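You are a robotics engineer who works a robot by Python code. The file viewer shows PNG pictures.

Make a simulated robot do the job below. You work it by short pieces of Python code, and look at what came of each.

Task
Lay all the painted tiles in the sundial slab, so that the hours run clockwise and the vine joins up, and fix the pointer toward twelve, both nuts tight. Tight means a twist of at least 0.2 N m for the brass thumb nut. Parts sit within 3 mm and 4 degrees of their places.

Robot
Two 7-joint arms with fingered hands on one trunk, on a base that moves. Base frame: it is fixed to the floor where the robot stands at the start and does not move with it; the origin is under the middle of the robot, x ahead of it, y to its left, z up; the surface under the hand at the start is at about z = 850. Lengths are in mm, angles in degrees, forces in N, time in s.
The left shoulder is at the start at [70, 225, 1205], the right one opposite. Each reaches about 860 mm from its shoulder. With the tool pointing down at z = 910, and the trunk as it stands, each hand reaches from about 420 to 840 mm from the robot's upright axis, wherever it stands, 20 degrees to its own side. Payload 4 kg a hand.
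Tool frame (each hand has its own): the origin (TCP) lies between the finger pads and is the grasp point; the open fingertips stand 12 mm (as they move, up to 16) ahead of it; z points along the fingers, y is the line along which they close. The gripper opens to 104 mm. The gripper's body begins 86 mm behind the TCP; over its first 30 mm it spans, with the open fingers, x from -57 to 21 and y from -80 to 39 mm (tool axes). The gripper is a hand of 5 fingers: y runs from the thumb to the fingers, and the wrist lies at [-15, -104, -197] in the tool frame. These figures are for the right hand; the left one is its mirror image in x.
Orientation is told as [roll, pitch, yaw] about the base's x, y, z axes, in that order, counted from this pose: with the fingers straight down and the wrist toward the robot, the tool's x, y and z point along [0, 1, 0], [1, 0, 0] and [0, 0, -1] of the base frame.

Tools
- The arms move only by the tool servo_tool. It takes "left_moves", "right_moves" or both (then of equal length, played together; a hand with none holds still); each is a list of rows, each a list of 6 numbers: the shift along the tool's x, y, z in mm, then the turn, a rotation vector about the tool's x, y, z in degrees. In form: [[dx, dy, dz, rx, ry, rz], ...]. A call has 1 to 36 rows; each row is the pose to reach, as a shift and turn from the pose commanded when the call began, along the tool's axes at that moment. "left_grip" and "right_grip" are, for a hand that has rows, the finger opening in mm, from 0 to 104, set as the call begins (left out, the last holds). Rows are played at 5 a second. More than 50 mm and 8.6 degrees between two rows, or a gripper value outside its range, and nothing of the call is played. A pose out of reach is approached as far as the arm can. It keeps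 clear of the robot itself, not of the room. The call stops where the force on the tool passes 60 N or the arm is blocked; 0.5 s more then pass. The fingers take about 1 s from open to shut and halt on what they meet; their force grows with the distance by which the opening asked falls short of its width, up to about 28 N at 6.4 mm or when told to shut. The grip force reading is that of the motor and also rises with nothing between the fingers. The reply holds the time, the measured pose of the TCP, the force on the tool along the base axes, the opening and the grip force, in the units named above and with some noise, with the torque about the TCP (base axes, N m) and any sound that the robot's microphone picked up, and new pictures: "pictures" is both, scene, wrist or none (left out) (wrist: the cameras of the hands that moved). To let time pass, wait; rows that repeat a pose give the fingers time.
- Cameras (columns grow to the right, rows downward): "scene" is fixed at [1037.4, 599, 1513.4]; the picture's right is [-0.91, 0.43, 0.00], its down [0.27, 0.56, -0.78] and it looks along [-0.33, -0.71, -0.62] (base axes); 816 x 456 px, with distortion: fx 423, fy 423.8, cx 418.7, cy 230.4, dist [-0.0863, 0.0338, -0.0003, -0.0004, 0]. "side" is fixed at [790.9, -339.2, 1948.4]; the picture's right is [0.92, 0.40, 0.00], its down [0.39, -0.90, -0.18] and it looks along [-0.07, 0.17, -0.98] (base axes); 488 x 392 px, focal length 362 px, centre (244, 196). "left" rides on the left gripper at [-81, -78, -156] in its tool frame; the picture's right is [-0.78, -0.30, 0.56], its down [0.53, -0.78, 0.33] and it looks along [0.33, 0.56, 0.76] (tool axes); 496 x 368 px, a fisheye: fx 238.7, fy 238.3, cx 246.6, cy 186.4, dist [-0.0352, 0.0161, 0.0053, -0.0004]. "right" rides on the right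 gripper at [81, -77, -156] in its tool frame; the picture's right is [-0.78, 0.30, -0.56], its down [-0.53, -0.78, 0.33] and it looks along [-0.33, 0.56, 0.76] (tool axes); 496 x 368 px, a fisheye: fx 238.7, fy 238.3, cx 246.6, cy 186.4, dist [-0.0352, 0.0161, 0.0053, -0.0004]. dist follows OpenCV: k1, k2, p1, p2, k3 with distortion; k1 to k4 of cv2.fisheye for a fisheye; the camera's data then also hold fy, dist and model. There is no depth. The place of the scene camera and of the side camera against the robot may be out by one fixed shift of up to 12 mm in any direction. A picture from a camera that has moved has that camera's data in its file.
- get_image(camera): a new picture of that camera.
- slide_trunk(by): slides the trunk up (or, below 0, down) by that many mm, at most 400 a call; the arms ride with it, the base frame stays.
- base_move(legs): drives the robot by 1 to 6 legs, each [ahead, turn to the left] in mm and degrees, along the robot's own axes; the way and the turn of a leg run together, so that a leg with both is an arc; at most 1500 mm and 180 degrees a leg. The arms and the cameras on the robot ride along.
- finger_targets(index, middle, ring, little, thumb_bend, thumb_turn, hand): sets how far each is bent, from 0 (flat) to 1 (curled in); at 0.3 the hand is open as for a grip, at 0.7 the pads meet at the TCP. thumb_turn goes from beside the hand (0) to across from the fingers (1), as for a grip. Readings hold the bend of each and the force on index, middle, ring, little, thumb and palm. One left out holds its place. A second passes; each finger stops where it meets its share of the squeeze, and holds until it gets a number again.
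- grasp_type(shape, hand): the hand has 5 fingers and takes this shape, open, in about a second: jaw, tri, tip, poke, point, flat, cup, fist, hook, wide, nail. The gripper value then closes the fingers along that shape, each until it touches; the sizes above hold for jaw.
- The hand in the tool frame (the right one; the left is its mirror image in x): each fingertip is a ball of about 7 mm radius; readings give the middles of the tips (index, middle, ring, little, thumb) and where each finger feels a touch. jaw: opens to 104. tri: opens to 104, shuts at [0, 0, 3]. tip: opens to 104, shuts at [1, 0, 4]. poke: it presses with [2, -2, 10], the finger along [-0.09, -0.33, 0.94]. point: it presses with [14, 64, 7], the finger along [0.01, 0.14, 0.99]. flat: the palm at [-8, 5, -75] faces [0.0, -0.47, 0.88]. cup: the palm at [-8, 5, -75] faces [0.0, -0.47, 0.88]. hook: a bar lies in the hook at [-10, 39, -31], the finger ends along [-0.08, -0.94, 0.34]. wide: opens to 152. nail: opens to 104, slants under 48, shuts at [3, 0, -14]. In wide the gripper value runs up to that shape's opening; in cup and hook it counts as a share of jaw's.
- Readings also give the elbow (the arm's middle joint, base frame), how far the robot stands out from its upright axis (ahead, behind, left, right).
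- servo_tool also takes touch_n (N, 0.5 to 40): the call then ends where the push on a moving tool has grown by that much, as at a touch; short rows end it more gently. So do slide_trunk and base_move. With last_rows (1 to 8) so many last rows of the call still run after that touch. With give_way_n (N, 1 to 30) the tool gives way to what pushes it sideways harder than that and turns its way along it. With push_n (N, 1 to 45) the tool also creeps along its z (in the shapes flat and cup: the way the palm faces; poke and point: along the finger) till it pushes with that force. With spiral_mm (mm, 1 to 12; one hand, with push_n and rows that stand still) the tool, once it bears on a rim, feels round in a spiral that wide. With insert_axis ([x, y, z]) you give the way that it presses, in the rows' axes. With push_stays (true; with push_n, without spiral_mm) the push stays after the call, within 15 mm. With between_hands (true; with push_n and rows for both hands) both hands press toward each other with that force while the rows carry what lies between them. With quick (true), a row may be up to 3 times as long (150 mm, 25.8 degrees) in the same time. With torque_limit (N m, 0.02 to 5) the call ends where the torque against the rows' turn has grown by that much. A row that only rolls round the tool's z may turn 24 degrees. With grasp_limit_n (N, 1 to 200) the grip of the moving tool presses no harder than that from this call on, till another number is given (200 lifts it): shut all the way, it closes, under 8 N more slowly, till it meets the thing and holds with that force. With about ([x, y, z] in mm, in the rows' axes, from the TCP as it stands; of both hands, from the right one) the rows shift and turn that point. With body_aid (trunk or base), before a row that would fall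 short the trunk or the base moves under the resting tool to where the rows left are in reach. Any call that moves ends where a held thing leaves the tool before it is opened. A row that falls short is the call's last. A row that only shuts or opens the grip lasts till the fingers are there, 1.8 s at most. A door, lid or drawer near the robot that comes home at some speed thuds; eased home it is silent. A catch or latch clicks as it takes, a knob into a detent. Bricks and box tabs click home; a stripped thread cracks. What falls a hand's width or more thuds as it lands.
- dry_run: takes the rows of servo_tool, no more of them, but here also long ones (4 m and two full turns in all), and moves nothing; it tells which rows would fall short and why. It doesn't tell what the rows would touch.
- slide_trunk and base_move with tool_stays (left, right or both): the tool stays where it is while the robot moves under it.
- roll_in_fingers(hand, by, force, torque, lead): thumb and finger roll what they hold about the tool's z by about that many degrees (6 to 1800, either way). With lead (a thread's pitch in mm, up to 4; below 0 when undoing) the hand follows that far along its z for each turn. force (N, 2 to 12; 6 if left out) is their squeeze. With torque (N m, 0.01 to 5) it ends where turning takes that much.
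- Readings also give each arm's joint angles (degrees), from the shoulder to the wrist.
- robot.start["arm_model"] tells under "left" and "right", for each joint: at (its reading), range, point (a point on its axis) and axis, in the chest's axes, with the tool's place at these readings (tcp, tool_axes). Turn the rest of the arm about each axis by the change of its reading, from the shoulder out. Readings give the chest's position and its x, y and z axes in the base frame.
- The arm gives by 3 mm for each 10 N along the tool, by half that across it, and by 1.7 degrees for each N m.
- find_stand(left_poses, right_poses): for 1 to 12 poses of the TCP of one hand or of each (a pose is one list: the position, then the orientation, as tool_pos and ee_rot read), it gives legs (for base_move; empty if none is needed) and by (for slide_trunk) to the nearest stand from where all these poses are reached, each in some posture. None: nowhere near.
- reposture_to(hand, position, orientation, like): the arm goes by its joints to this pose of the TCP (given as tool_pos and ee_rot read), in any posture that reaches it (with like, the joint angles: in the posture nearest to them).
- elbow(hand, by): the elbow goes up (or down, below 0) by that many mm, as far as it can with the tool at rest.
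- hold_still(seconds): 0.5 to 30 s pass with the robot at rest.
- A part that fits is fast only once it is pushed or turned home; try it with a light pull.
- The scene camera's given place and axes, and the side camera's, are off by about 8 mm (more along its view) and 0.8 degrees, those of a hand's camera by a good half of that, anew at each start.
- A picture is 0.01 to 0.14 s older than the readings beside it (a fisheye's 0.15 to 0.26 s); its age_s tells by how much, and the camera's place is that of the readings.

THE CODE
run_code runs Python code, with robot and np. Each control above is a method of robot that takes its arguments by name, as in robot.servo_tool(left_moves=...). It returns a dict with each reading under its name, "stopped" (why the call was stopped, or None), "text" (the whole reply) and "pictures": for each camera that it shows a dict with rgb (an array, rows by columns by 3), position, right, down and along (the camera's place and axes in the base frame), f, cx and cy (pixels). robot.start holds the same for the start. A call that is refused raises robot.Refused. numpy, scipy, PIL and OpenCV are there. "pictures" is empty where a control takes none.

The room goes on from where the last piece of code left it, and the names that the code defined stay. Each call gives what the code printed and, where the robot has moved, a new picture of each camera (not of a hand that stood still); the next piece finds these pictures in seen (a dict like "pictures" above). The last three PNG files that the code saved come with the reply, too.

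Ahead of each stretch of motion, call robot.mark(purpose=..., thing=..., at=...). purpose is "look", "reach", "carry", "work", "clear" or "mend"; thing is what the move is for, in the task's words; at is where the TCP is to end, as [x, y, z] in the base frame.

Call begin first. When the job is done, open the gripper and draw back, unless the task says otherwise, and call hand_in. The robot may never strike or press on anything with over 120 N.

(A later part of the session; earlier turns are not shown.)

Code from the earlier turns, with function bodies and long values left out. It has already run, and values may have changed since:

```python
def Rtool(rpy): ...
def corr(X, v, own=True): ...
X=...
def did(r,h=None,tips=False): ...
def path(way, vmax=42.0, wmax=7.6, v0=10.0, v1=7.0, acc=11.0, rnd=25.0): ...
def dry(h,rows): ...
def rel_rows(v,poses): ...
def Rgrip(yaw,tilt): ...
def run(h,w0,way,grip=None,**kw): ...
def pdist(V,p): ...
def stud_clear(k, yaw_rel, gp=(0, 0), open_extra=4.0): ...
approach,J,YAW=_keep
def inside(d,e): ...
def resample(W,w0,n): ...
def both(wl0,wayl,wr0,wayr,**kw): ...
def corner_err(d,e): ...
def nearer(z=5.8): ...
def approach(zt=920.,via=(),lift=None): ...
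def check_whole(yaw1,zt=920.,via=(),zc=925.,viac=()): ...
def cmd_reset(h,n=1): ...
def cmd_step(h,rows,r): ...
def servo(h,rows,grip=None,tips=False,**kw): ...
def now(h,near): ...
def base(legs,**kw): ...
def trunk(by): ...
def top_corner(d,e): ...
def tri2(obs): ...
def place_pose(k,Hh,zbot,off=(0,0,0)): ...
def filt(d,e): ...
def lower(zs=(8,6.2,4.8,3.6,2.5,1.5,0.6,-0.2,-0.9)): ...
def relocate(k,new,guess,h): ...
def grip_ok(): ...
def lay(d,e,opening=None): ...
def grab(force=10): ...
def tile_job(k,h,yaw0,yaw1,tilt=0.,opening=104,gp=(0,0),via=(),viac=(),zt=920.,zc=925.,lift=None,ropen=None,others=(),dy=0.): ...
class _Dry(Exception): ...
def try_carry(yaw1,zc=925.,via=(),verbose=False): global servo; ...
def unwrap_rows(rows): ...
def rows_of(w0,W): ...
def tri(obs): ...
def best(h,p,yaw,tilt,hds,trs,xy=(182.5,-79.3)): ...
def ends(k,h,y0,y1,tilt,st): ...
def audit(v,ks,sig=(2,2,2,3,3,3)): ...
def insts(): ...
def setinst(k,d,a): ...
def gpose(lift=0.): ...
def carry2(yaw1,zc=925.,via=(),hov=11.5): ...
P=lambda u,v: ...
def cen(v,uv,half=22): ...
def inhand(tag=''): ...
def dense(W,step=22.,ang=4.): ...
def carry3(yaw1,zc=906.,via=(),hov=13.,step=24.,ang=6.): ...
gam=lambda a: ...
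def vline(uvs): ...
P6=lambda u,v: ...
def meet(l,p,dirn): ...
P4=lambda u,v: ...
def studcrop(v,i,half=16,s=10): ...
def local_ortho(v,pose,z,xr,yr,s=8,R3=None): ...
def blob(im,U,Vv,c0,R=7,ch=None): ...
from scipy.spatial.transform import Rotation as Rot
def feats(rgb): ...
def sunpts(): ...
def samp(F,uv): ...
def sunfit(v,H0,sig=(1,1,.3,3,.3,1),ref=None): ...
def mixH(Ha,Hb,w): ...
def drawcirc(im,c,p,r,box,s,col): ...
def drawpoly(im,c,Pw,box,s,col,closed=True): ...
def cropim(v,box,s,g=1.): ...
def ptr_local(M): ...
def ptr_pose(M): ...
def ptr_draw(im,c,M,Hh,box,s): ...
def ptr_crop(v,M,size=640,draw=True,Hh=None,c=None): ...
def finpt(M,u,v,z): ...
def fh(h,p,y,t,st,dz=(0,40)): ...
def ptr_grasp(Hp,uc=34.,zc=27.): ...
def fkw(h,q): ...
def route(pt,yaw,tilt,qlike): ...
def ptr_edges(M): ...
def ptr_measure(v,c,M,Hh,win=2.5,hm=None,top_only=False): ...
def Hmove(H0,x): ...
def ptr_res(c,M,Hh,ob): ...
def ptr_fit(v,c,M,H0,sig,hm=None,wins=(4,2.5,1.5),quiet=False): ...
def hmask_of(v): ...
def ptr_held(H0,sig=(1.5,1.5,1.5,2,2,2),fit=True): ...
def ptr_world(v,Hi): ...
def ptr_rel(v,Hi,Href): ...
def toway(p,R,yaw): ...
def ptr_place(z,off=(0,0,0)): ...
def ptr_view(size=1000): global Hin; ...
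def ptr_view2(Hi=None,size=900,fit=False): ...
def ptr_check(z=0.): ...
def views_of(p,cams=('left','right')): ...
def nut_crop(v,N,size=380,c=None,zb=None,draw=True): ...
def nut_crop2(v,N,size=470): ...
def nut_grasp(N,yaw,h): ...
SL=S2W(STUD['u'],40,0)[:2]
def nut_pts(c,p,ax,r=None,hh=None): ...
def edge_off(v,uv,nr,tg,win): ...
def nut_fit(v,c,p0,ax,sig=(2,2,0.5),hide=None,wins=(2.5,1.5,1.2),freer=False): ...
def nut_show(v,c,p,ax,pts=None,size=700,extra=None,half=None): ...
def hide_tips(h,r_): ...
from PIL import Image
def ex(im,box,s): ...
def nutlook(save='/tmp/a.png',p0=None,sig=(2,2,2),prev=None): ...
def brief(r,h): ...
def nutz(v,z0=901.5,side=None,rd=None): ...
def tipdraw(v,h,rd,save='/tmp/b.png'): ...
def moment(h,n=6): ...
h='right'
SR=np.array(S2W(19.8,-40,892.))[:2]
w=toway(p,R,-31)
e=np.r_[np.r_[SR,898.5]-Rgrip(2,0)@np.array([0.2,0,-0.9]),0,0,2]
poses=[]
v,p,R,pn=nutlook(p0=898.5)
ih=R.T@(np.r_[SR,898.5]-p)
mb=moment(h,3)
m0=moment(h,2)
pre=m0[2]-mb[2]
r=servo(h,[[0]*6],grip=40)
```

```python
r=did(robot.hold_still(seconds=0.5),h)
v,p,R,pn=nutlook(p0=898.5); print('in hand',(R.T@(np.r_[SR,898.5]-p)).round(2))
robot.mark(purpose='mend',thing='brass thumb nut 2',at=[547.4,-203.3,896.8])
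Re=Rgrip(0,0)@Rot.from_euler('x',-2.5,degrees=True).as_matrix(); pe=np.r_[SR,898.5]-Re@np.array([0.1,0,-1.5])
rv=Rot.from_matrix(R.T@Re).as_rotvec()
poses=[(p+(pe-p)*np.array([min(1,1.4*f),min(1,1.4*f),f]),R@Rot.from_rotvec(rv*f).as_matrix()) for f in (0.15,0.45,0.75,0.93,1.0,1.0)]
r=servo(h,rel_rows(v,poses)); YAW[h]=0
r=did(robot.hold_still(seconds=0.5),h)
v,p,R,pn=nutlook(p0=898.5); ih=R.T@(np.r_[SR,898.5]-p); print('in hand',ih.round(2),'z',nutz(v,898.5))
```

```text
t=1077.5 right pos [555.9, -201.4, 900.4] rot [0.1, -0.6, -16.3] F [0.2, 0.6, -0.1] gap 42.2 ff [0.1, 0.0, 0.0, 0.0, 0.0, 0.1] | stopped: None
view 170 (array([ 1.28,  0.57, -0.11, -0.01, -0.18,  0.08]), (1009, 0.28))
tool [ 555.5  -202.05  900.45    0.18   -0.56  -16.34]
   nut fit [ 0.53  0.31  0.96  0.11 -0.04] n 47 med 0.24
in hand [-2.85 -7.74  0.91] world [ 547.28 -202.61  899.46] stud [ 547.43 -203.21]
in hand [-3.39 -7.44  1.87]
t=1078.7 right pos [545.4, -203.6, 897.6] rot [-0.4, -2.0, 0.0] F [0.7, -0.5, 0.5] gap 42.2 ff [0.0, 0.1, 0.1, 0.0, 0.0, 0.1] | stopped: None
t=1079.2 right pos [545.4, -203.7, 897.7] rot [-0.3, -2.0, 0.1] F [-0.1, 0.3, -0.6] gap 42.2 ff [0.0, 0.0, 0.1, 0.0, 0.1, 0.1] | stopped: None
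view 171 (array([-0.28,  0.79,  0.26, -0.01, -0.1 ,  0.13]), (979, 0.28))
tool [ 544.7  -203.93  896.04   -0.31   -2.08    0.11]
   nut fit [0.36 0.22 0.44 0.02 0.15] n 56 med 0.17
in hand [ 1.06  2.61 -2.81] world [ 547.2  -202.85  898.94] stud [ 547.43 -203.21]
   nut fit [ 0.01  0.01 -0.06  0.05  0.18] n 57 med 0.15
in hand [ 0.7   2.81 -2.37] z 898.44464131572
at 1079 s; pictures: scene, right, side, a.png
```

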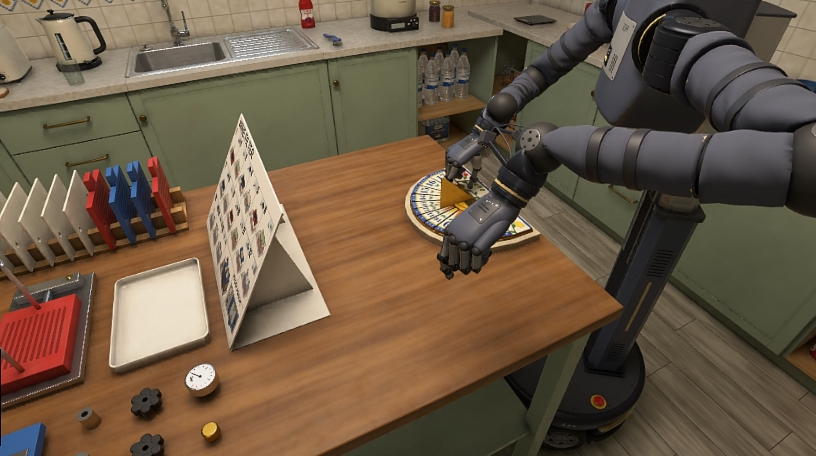

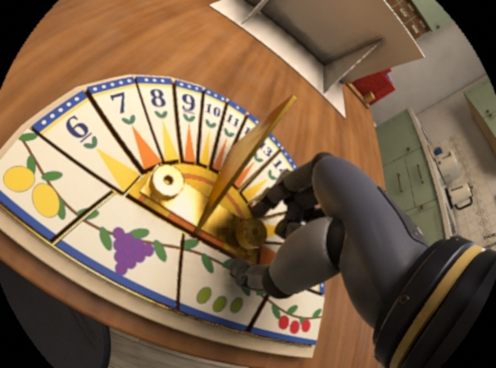

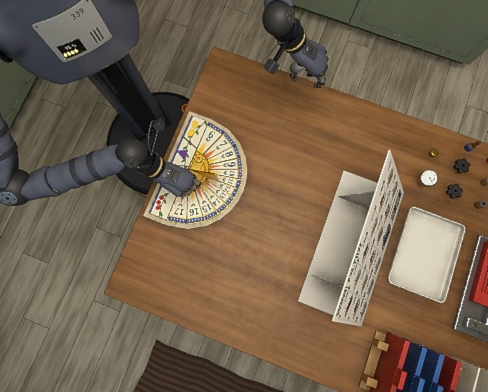

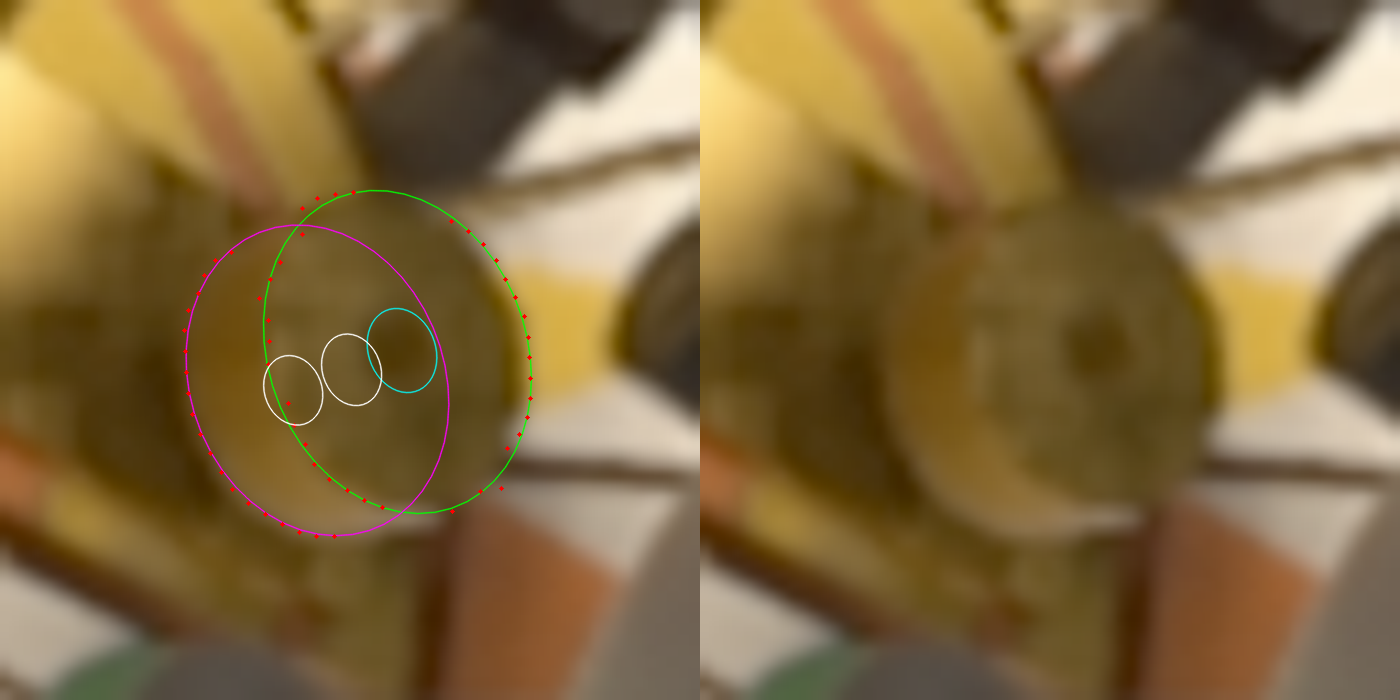

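```python
robot.mark(purpose='work',thing='brass thumb nut 2',at=[547.4,-203.3,896.6])
r=servo(h,[[0.3,1.5,-0.2,0,0,0],[0.6,2.7,-0.35,0,0,0]])
mb=moment(h,3)
v,p,R,pn=nutlook(p0=898.5); ih=R.T@(np.r_[SR,898.5]-p); print('in hand',ih.round(2))
if abs(ih[0])<1.0 and abs(ih[1])<1.3 and -2.7<ih[2]<-1.3:
    r=servo(h,[[0]*6]*3,grip=0,grasp_limit_n=200)
    print(r['right_fingertips'][0],r['right_fingertips'][4],r['right_touch'],r['right_finger forces'],r['right_mean force'])
    m0=moment(h,2); pre=m0[2]-mb[2]
    if min(r['right_finger forces'][0],r['right_finger forces'][4])>18 and np.linalg.norm(r['right_mean force'])<6:
        axd=R.T@np.array([0,0,-1.])
        rows=[[0,0,0,*(axd*a)] for a in np.arange(1,25)*1.1]
        r=servo(h,rows,torque_limit=float(np.clip(0.26-pre,0.12,0.34)),about=[ih[0],ih[1],0])
        print(r['stopped'],r['right_moment'],r['right_ee_rot'],r['right_fingertips'][0],r['right_fingertips'][4],r['right_touch'],r['right_finger forces'])
        if 'left the tool' not in str(r['stopped']):
            for i in range(3):
                r_=robot.hold_still(seconds=0.5); print(r_['right_moment'],r_['right_mean force'],r_['right_touch'][0],r_['right_touch'][4],r_['right_finger forces'],r_['right_ee_rot'])
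        YAW[h]=r['right_ee_rot'][2]
    r=servo(h,[[0]*6],grip=40); brief(r,h)
```

```text
t=1079.8 right pos [546.4, -203.9, 898.0] rot [-0.3, -2.0, 0.1] F [0.6, 0.3, -0.3] gap 42.2 ff [0.0, 0.0, 0.0, 0.0, 0.0, 0.0] | stopped: None
moment z [ 0.03 -0.01  0.  ] mean [-0.003  0.027  0.007] F [-0.19 -0.12  0.09]
view 172 (array([-0.67,  0.73,  0.03,  0.07, -0.01,  0.01]), (983, 0.28))
tool [ 546.13 -203.45  896.88   -0.3    -2.09    0.08]
   nut fit [0.35 0.12 0.24 0.01 0.14] n 62 med 0.16
in hand [ 0.58  1.24 -1.82] world [ 547.31 -202.86  898.74] stud [ 547.43 -203.21]
in hand [ 0.23  1.35 -1.57]
at 1081 s; pictures: scene, side, a.png
```

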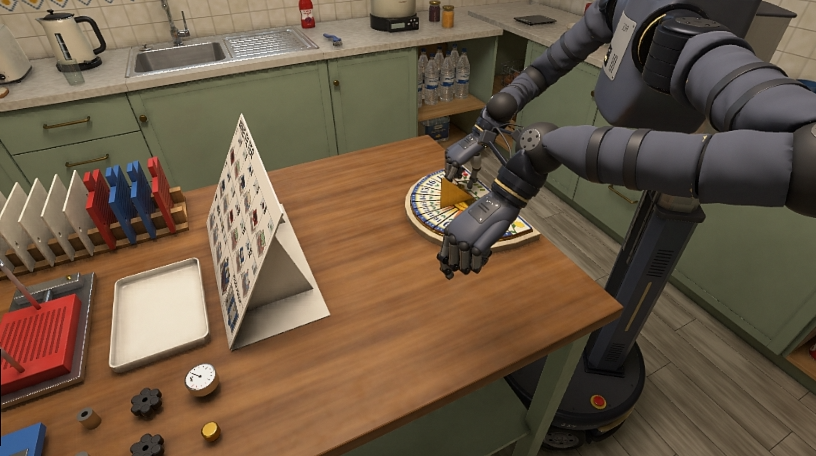

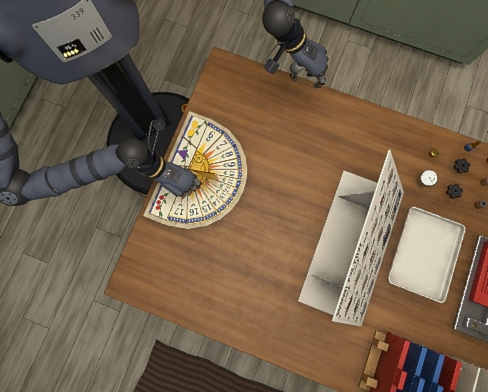

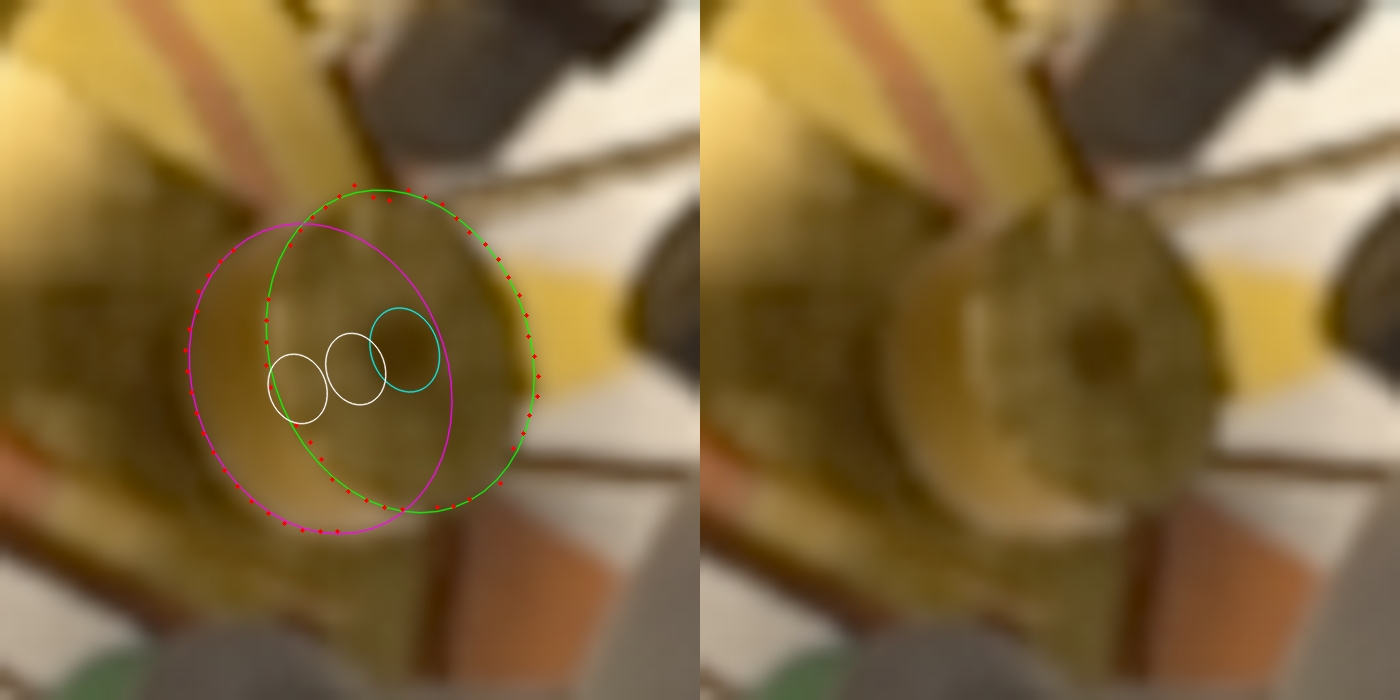

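```python
r=servo(h,[[0.1,1.2,0.5,0,0,0]]*4,grip=0,grasp_limit_n=200)
print(r['right_fingertips'][0],r['right_fingertips'][4],r['right_touch'],r['right_finger forces'],r['right_mean force'])
m0=moment(h,2); pre=m0[2]
if min(r['right_finger forces'][0],r['right_finger forces'][4])>18 and np.linalg.norm(r['right_mean force'])<6:
    axd=R.T@np.array([0,0,-1.])
    rows=[[0,0,0,*(axd*a)] for a in np.arange(1,25)*1.1]
    r=servo(h,rows,torque_limit=float(np.clip(0.26-pre,0.12,0.34)),about=[0.2,0.2,0])
    print(r['stopped'],r['right_moment'],r['right_ee_rot'],r['right_fingertips'][0],r['right_fingertips'][4],r['right_touch'],r['right_finger forces'])
    if 'left the tool' not in str(r['stopped']):
        for i in range(3):
            r_=robot.hold_still(seconds=0.5); print(r_['right_moment'],r_['right_mean force'],r_['right_touch'][0],r_['right_touch'][4],r_['right_finger forces'],r_['right_ee_rot'])
    YAW[h]=r['right_ee_rot'][2]
r=servo(h,[[0]*6],grip=40); brief(r,h)
```

```text
t=1082.6 right pos [548.8, -202.1, 896.9] rot [-0.3, -2.0, 0.1] F [-0.4, 0.4, -0.1] gap 19.0 ff [0.9, 0.0, 0.0, 0.0, 0.9, 0.0] | stopped: None
[0.3, 17.2, 5.0] [0.1, -19.6, 3.0] [[-1.3, 11.4, 4.0], None, None, None, [0.5, -12.0, 2.7]] [0.9, 0.0, 0.0, 0.0, 0.9, 0.0] [0.36, -0.08, 0.02]
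moment z [0.03 0.03] mean [0.005 0.005 0.03 ] F [ 0.86 -0.2   0.87]
t=1085.1 right pos [548.6, -202.5, 896.1] rot [-0.3, -2.0, 0.0] F [-0.4, 0.3, 0.3] gap 39.8 ff [0.0, 0.0, 0.0, 0.1, 0.1, 0.0] | stopped: None
t: 1085.1
right_tool_pos: [548.6, -202.5, 896.1]
right_ee_rot: [-0.3, -2.0, 0.0]
right_ft_force: [-0.4, 0.3, 0.3]
right_mean force: [0.34, -0.1, 0.5]
right_moment: [-0.01, 0.02, -0.02]
right_finger_gap: 39.8
right_grip_force: 0.2
right_shape: tip
right_bend: [0.54, 0.93, 0.95, 0.97, 0.53, 1.0]
right_finger forces: [0.0, 0.0, 0.0, 0.1, 0.1, 0.0]
right_fingertips: [[0.1, 26.6, 4.3], [-8.4, -3.3, -48.0], [-24.7, -6.9, -56.9], [-38.2, -6.2, -62.6], [0.9, -28.8, 2.6]]
right_joint angles: [35.0, 23.3, -72.6, 111.3, 14.5, -68.9, 43.2]
right_elbow: [192.6, -406.3, 1057.1]
right joints allow a turn about the tool's z of: [80.0, -220.0]
stops so far: 2
at 1085 s; pictures: scene, side
```

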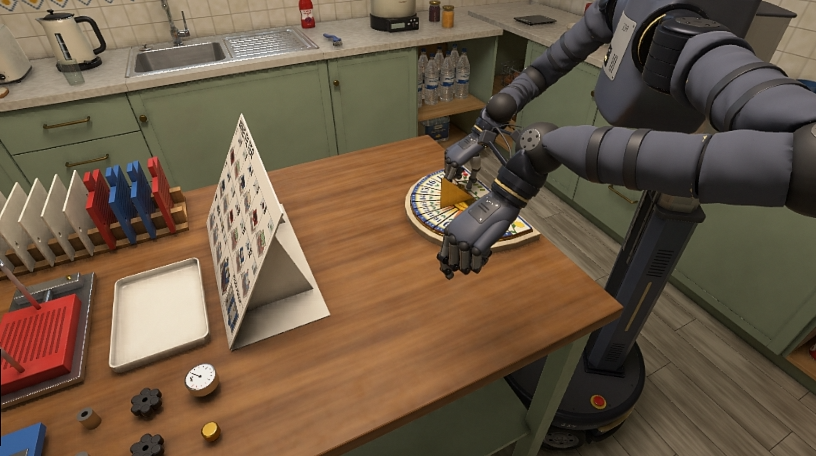

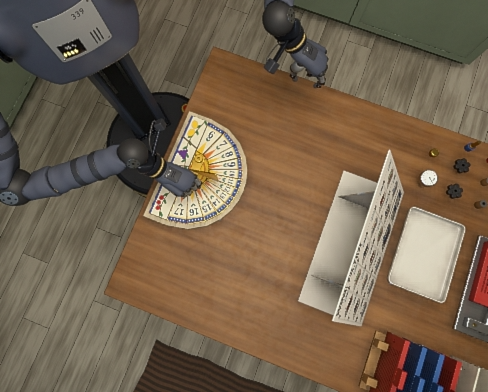

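```python
v,p,R,pn=nutlook(p0=898.5); ih=R.T@(np.r_[SR,898.5]-p); print('in hand',ih.round(2))
assert abs(ih[0])<1.3 and abs(ih[1])<1.6 and -3.0<ih[2]<-1.2
r=servo(h,[[0]*6]*3,grip=0,grasp_limit_n=200)
M=[]
for i in range(2):
    r=robot.hold_still(seconds=0.5); M.append(r['right_moment'][2])
pre=np.mean(M); print(M,r['right_fingertips'][0],r['right_fingertips'][4],r['right_touch'],r['right_finger forces'],r['right_mean force'])
axd=R.T@np.array([0,0,-1.])
rows=[[0,0,0,*(axd*a)] for a in np.arange(1,25)*1.1]
r=servo(h,rows,torque_limit=float(np.clip(0.26-pre,0.12,0.34)),about=[ih[0],ih[1],0])
print(r['stopped'],r['right_moment'],r['right_ee_rot'],r['right_fingertips'][0],r['right_fingertips'][4],r['right_touch'],r['right_finger forces'])
if 'left the tool' not in str(r['stopped']):
    for i in range(3):
        r_=robot.hold_still(seconds=0.5); print(r_['right_moment'],r_['right_mean force'],r_['right_touch'][0],r_['right_touch'][4],r_['right_finger forces'],r_['right_ee_rot'])
YAW[h]=r['right_ee_rot'][2]
r=servo(h,[[0]*6],grip=40); brief(r,h)
```

```text
view 173 (array([ 0.42,  0.62, -0.39, -0.  , -0.1 ,  0.02]), (982, 0.27))
tool [ 547.88 -202.82  896.06   -0.31   -2.06    0.09]
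   nut fit [0.36 0.25 0.45 0.02 0.15] n 58 med 0.16
in hand [-0.05 -0.6  -2.91] world [ 547.18 -202.85  898.95] stud [ 547.43 -203.21]
in hand [-0.41 -0.36 -2.45]
t=1086.8 right pos [549.1, -202.3, 895.9] rot [-0.3, -2.0, 0.1] F [1.1, 0.4, 0.0] gap 11.5 ff [28.4, 0.1, 0.0, 0.1, 27.3, 0.0] | stopped: None
[0.05, 0.03] [-0.6, 13.9, 4.3] [-0.5, -17.1, 3.2] [[0.8, 10.0, 3.8], None, None, None, [0.0, -11.9, 2.9]] [28.2, 0.0, 0.1, 0.0, 27.2, 0.1] [1.23, 0.32, 0.14]
t=1092.1 right pos [549.1, -201.7, 895.4] rot [0.0, -2.3, -13.6] F [-0.5, -0.1, 0.3] gap 12.5 ff [30.9, 0.1, 0.0, 0.0, 31.3, 0.0] | stopped: stopped in row 14 (right hand): the torque grew by the amount asked; the commanded pose is now the measured one
   (command track reset) [-0.9  1.7  0. ] [ 0.1 -0.3 12.8]
stopped in row 14 (right hand): the torque grew by the amount asked; the commanded pose is now the measured one [-0.03, -0.01, 0.27] [0.0, -2.3, -13.6] [1.1, 12.3, 4.2] [-2.0, -17.6, 2.0] [[0.0, 9.5, 4.1], None, None, None, [-0.9, -12.8, 2.8]] [30.9, 0.1, 0.0, 0.0, 31.3, 0.0]
[-0.01, 0.01, 0.29] [0.24, -0.14, -0.17] [0.5, 10.3, 3.5] [-1.3, -12.8, 2.7] [30.9, 0.0, 0.0, 0.0, 31.4, 0.0] [0.0, -2.3, -13.5]
[0.01, 0.03, 0.32] [-0.21, -1.48, 0.3] [-0.6, 9.6, 4.2] [-0.6, -13.4, 3.0] [30.7, 0.1, 0.0, 0.0, 31.4, 0.1] [0.0, -2.2, -13.5]
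[0.0, 0.03, 0.35] [0.06, -1.12, 0.14] [0.2, 9.3, 4.5] [-0.5, -13.7, 3.1] [30.5, 0.0, 0.0, 0.1, 31.0, 0.0] [0.0, -2.2, -13.5]
t=1095.1 right pos [548.8, -202.1, 895.5] rot [0.0, -2.3, -14.0] F [0.9, -0.1, -0.5] gap 41.6 ff [0.1, 0.0, 0.0, 0.0, 0.0, 0.1] | stopped: None
t: 1095.1
right_tool_pos: [548.8, -202.1, 895.5]
right_ee_rot: [0.0, -2.3, -14.0]
right_ft_force: [0.9, -0.1, -0.5]
right_mean force: [-0.09, -0.46, 0.02]
right_moment: [-0.02, 0.04, -0.03]
right_finger_gap: 41.6
right_grip_force: 0.1
right_shape: tip
right_bend: [0.54, 0.93, 0.96, 0.97, 0.53, 1.0]
right_finger forces: [0.1, 0.0, 0.0, 0.0, 0.0, 0.1]
right_fingertips: [[1.8, 27.9, 3.6], [-7.8, -3.9, -47.3], [-24.5, -7.6, -57.2], [-35.5, -8.3, -63.5], [-0.3, -29.7, 2.9]]
right_joint angles: [31.4, 19.2, -71.3, 111.1, 4.6, -78.2, 54.9]
right_elbow: [195.9, -380.7, 1043.1]
right joints allow a turn about the tool's z of: [60.0, -230.0]
stops so far: 2
at 1095 s; pictures: scene, right, side, a.png
```

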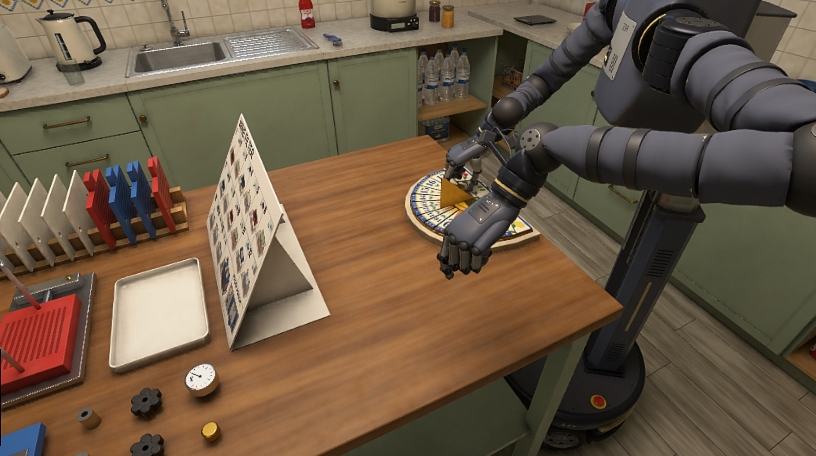

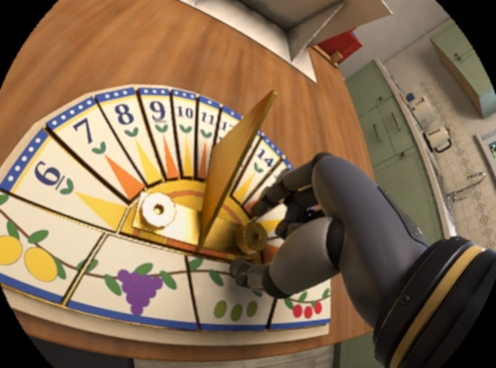

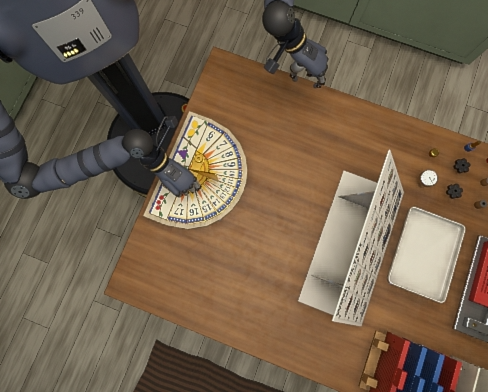

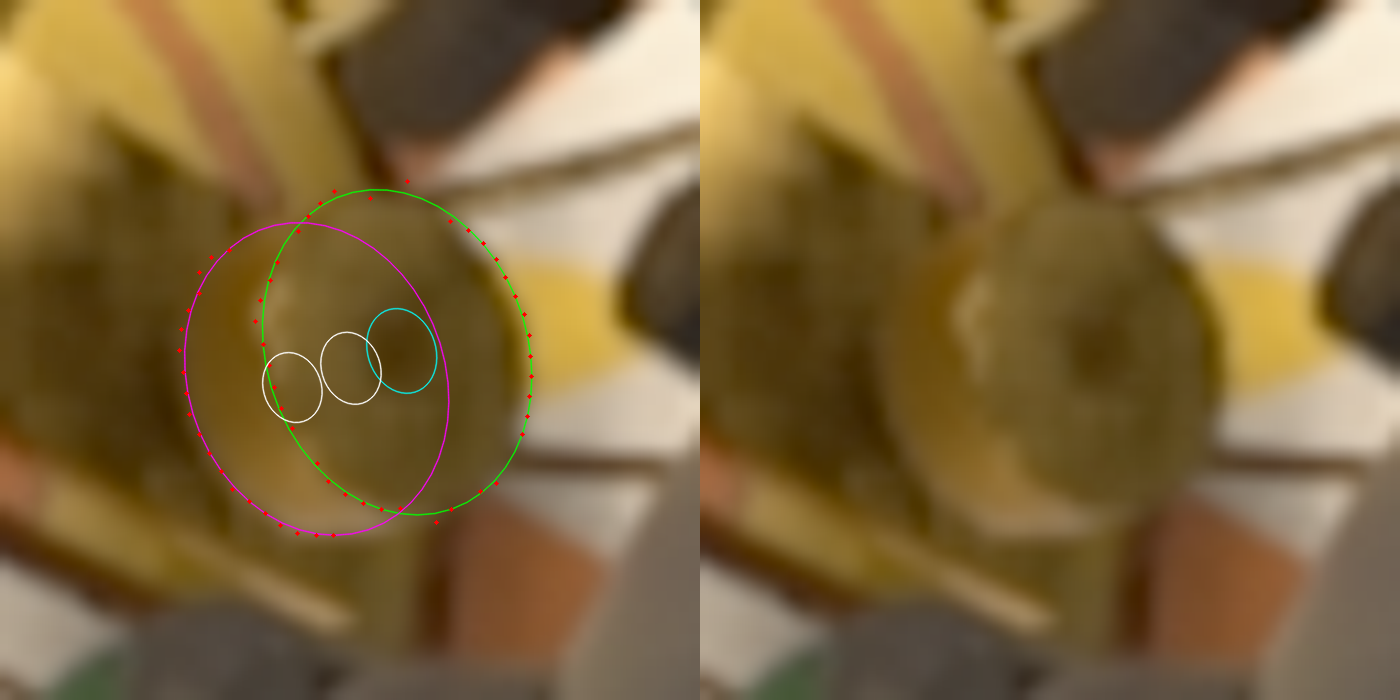

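```python
cmd_reset(h); w0=now(h,-14)
robot.mark(purpose='clear',thing='brass thumb nut 2',at=[580,-470,1030])
r=run(h,w0,[[w0[0],w0[1]-2,955,0,0,-14],[565,-330,1010,0,0,-14],[580,-470,1030,0,0,-14]],None); YAW[h]=-14
r=did(robot.hold_still(seconds=0.5),h)
v=ptr_check(); c=corr(X,v)
box=np.array([0,70,260,300]); Image.fromarray(cropim(v,box,5,0.8)).save('/tmp/a.png')
h='left'; cmd_reset(h); w0=now(h,4)
tgt=np.r_[SL,0]; way=[[680,0,1000,0,0,2],[550,-118,950,0,0,3],[544.6,-123.0,912,0,0,3]]
print(dry(h,rows_of(w0,path([w0]+way)))['text'])
```

```text
t=1098.1 right pos [579.9, -470.9, 1030.9] rot [0.2, -0.1, -14.0] F [0.1, 0.0, -0.4] gap 41.6 ff [0.0, 0.0, 0.0, 0.1, 0.1, 0.0] | stopped: None
   rows 13 q [49.2, 36.7, -46.5, 97.8, 45.8, -73.2, 21.9] elbow [176.6, -484.8, 1144.1]
t=1098.6 right pos [580.1, -471.2, 1031.0] rot [0.1, -0.1, -14.1] F [-0.3, -0.3, 1.0] gap 41.6 ff [0.0, 0.0, 0.0, 0.0, 0.0, 0.0] | stopped: None
view 174 (array([ 2.17,  0.62, -1.  , -0.07, -0.14,  0.04]), (434, 0.27))
every row is in reach
left fingertips at the last pose, as now bent (base frame): [[574.0, -122.0, 908.0], [541.0, -115.0, 959.0], [537.0, -99.0, 967.0], [535.0, -88.0, 974.0], [515.0, -125.0, 909.0]]
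at 1099 s; pictures: scene, right, side, a.png
```

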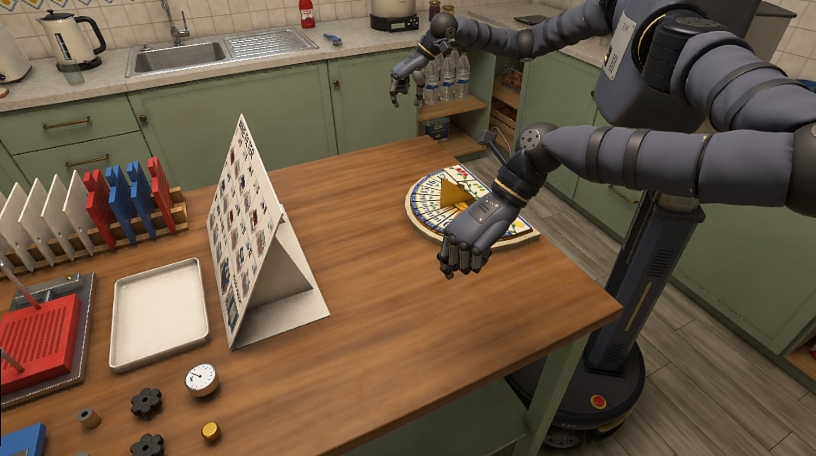

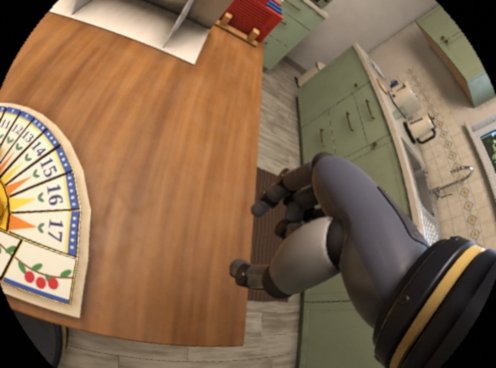

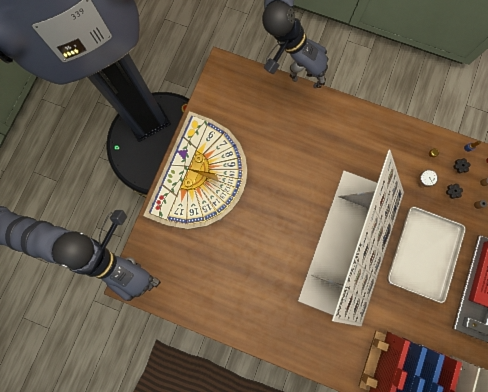

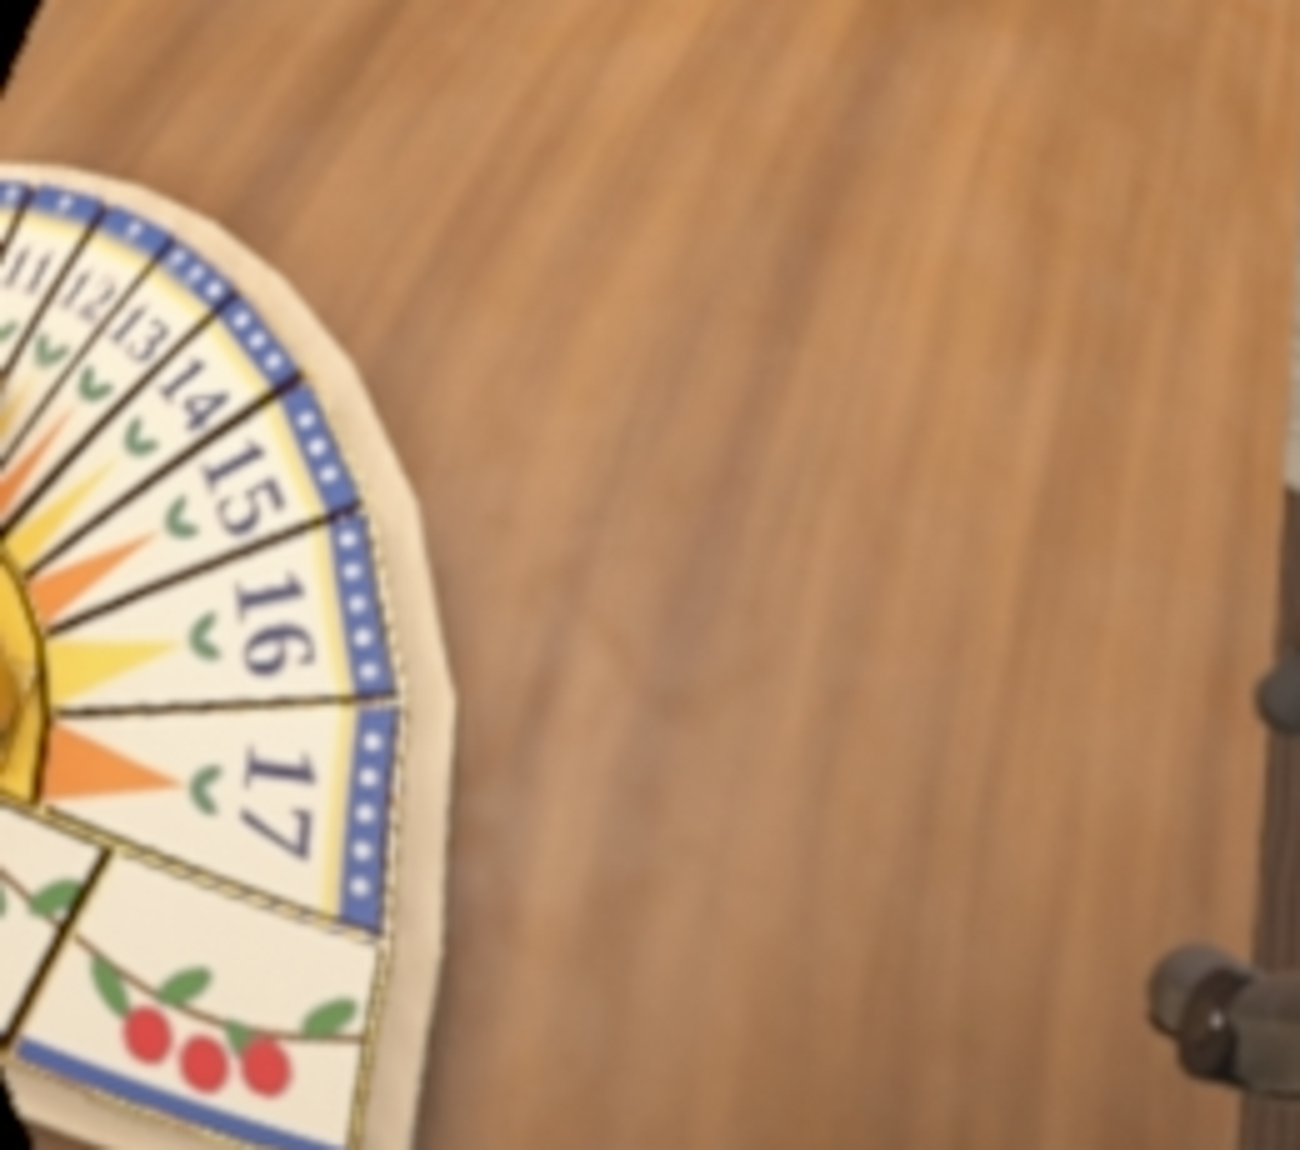

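```python
robot.mark(purpose='reach',thing='brass thumb nut 1',at=[544.6,-123.0,906])
r=run(h,w0,[[680,0,1000,0,-1,2],[547,-121,950,0,-2.3,3],[544.6,-123.0,906,0,-2.3,3]],42); YAW[h]=3
r=did(robot.hold_still(seconds=0.5),h)
v,p,R,pn=nutlook(p0=898.5); ih=R.T@(np.r_[SL,898.5]-p); print('in hand',ih.round(2),'z',nutz(v,898.5),'other',nutz(v,898.5,side='right'))
```

```text
t=1102.0 left pos [545.5, -123.5, 906.1] rot [0.1, -2.3, 3.0] F [0.6, 0.6, -0.7] gap 42.6 ff [0.0, 0.0, 0.1, 0.0, 0.0, 0.0] | stopped: None
   rows 15 q [66.1, 21.9, -111.9, 121.0, 32.3, -110.1, 144.8] elbow [660.1, 78.0, 1178.7]
t=1102.5 left pos [545.5, -123.4, 906.4] rot [0.1, -2.3, 2.9] F [-0.8, -0.6, 0.0] gap 42.6 ff [0.0, 0.0, 0.0, 0.0, 0.0, 0.0] | stopped: None
view 175 (array([ 0.53,  0.09,  0.61, -0.  , -0.02, -0.03]), (989, 0.25))
tool [ 546.01 -123.55  905.13    0.14   -2.32    2.89]
   nut fit [-0.38  0.16  0.59  0.05  0.08] n 53 med 0.15
in hand [-0.04 -1.81  5.97] world [ 544.44 -123.65  899.09] stud [ 544.58 -123.26]
   nut fit [ 0.01 -0.01  0.05  0.04  0.09] n 52 med 0.16
   nut fit [ 0.01  0.01 -0.4  -0.42  0.14] n 63 med 0.31
in hand [ 0.34 -1.68  6.57] z 898.5452848109369 other 898.1011288097221
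at 1103 s; pictures: scene, left, side, a.png
```

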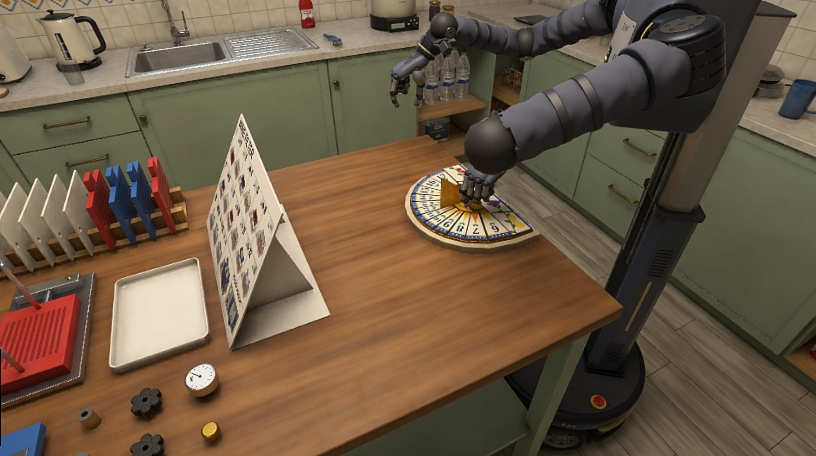

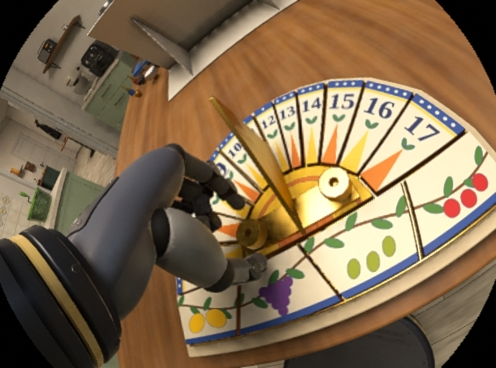

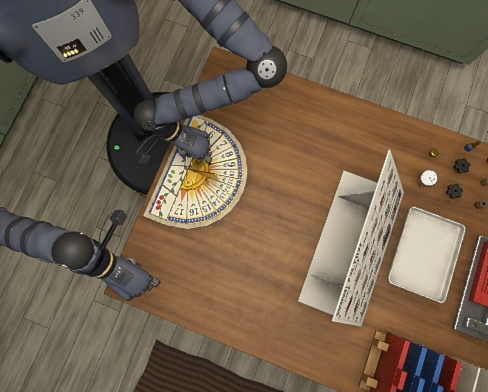

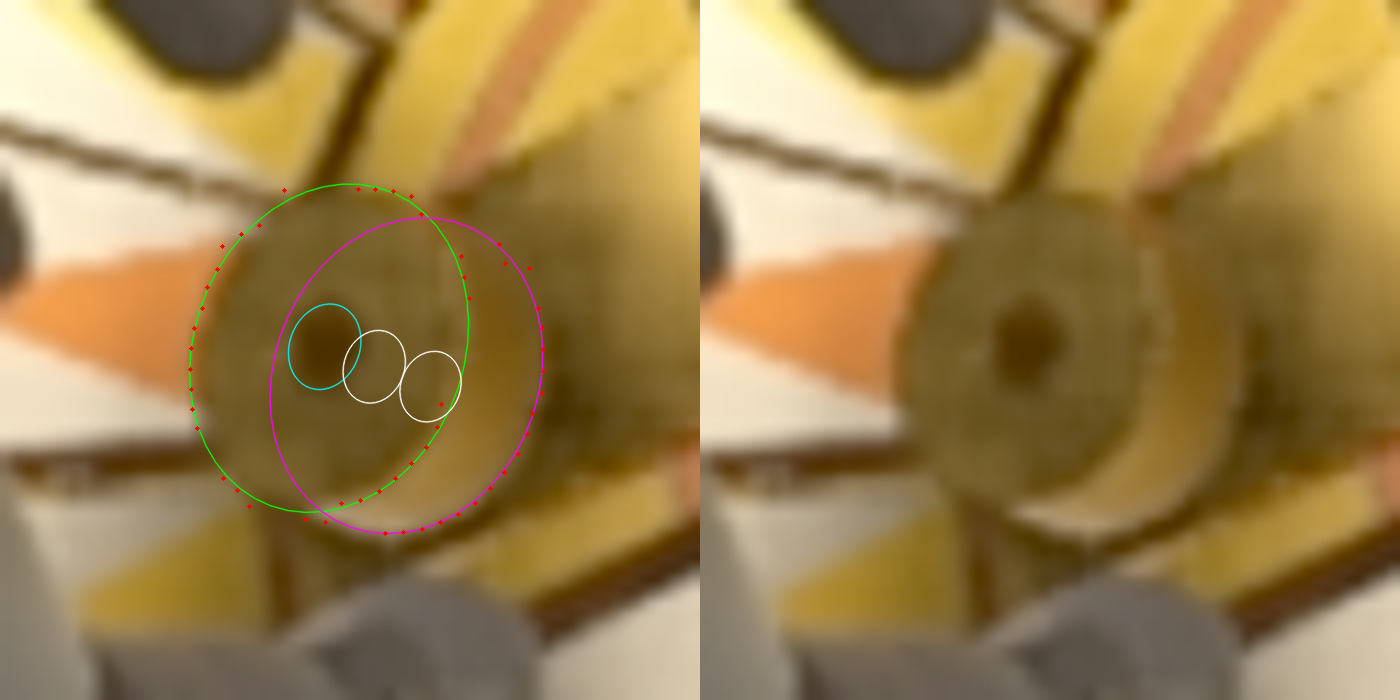

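```python
robot.mark(purpose='reach',thing='brass thumb nut 1',at=[544.6,-123.0,896.5])
d=ih-np.array([-0.4,0.1,-2.1])
r=servo(h,[[d[0]*min(1,1.5*f),d[1]*min(1,1.5*f),d[2]*f,0,0,0] for f in (0.3,0.7,0.93,1.0)])
mb=moment(h,2)
v,p,R,pn=nutlook(p0=898.5); ih=R.T@(np.r_[SL,898.5]-p); print('in hand',ih.round(2))
assert abs(ih[0]+0.4)<1.4 and abs(ih[1])<1.8 and -3.0<ih[2]<-1.1
robot.mark(purpose='work',thing='brass thumb nut 1',at=[544.6,-123.0,896.5])
r=servo(h,[[0]*6]*3,grip=0,grasp_limit_n=200)
M=[]
for i in range(2):
    r=robot.hold_still(seconds=0.5); M.append(r['left_moment'][2])
pre=np.mean(M); print(M,r['left_fingertips'][0],r['left_fingertips'][4],r['left_touch'],r['left_finger forces'],r['left_mean force'])
axd=R.T@np.array([0,0,-1.])
rows=[[0,0,0,*(axd*a)] for a in np.arange(1,21)*1.0]
r=servo(h,rows,torque_limit=float(np.clip(0.26-pre,0.12,0.34)),about=[ih[0],ih[1],0])
print(r['stopped'],r['left_moment'],r['left_ee_rot'],r['left_fingertips'][0],r['left_fingertips'][4],r['left_touch'],r['left_finger forces'])
if 'left the tool' not in str(r['stopped']):
    for i in range(3):
        r_=robot.hold_still(seconds=0.5); print(r_['left_moment'],r_['left_mean force'],r_['left_touch'][0],r_['left_touch'][4],r_['left_finger forces'],r_['left_ee_rot'])
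YAW[h]=r['left_ee_rot'][2]
r=servo(h,[[0]*6],grip=42); brief(r,h)
```

```text
t=1103.8 left pos [543.4, -123.4, 897.6] rot [0.0, -2.2, 2.9] F [0.0, 0.1, -0.3] gap 42.6 ff [0.1, 0.1, 0.0, 0.0, 0.0, 0.0] | stopped: None
moment z [0.04 0.01] mean [0.025 0.005 0.025] F [ 0.1  -0.11  0.08]
view 176 (array([-0.24, -0.07,  0.3 ,  0.07, -0.03, -0.14]), (999, 0.25))
tool [ 544.24 -123.43  896.75    0.16   -2.36    2.9 ]
   nut fit [-0.45  0.16  0.67  0.04  0.13] n 59 med 0.16
in hand [-0.29  0.3  -2.42] world [ 544.45 -123.72  899.17] stud [ 544.58 -123.26]
in hand [ 0.16  0.42 -1.74]
t=1107.3 left pos [544.6, -122.1, 897.6] rot [0.1, -2.2, 2.9] F [-0.7, 0.7, -0.4] gap 16.7 ff [24.4, 0.0, 0.0, 0.0, 26.0, 0.1] | stopped: None
[-0.01, -0.03] [0.0, 14.3, 3.5] [-0.1, -15.2, 2.3] [[0.8, 11.9, 3.0], None, None, None, [0.2, -10.3, 2.7]] [24.3, 0.0, 0.1, 0.0, 26.0, 0.1] [-1.59, 0.2, -0.17]
t=1114.4 left pos [543.4, -123.4, 896.9] rot [-0.1, -2.2, -12.2] F [-1.0, 1.1, 0.4] gap 16.7 ff [28.1, 0.1, 0.0, 0.1, 28.5, 0.0] | stopped: stopped in row 17 (left hand): the torque grew by the amount asked; the commanded pose is now the measured one
   (command track reset) [-0.1 -0.6  0. ] [-0.1  0.1  4.8]
stopped in row 17 (left hand): the torque grew by the amount asked; the commanded pose is now the measured one [-0.02, 0.04, 0.27] [-0.1, -2.2, -12.2] [-0.9, 16.2, 2.7] [-3.5, -13.2, 2.4] [[-1.8, 13.0, 2.9], None, None, None, [-2.1, -10.5, 2.8]] [28.1, 0.1, 0.0, 0.1, 28.5, 0.0]
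[-0.02, 0.0, 0.24] [-0.41, 0.39, 0.83] [-0.8, 12.8, 2.7] [-0.6, -9.9, 3.6] [28.5, 0.0, 0.0, 0.0, 28.9, 0.0] [-0.1, -2.2, -12.2]
[-0.02, 0.01, 0.31] [-0.84, 0.27, 0.32] [-1.0, 13.0, 3.2] [-1.2, -9.7, 3.5] [28.5, 0.1, 0.0, 0.0, 29.4, 0.0] [-0.1, -2.2, -12.2]
[-0.02, -0.02, 0.27] [-0.79, -0.2, 0.38] [-0.6, 12.7, 3.6] [-0.7, -10.2, 3.2] [28.7, 0.0, 0.0, 0.0, 29.3, 0.0] [-0.1, -2.2, -12.2]
t=1117.4 left pos [543.5, -123.6, 896.8] rot [0.0, -2.2, -12.6] F [0.1, 0.4, 0.2] gap 42.8 ff [0.0, 0.1, 0.0, 0.0, 0.0, 0.1] | stopped: None
t: 1117.4
left_tool_pos: [543.5, -123.6, 896.8]
left_ee_rot: [0.0, -2.2, -12.6]
left_ft_force: [0.1, 0.4, 0.2]
left_mean force: [0.08, 0.08, 0.26]
left_moment: [0.0, 0.01, 0.01]
left_finger_gap: 42.8
left_grip_force: 0.0
left_shape: tip
left_bend: [0.54, 0.93, 0.96, 0.97, 0.53, 1.0]
left_finger forces: [0.0, 0.1, 0.0, 0.0, 0.0, 0.1]
left_fingertips: [[-0.2, 28.1, 4.3], [7.6, -3.1, -46.6], [24.8, -6.7, -57.3], [36.3, -8.1, -63.5], [0.1, -28.4, 3.0]]
left_joint angles: [70.1, 24.2, -119.9, 124.7, 24.4, -100.7, 136.6]
left_elbow: [672.9, 86.7, 1196.1]
left joints allow a turn about the tool's z of: [100.0, -40.0]
stops so far: 2
at 1117 s; pictures: scene, left, side, a.png
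```

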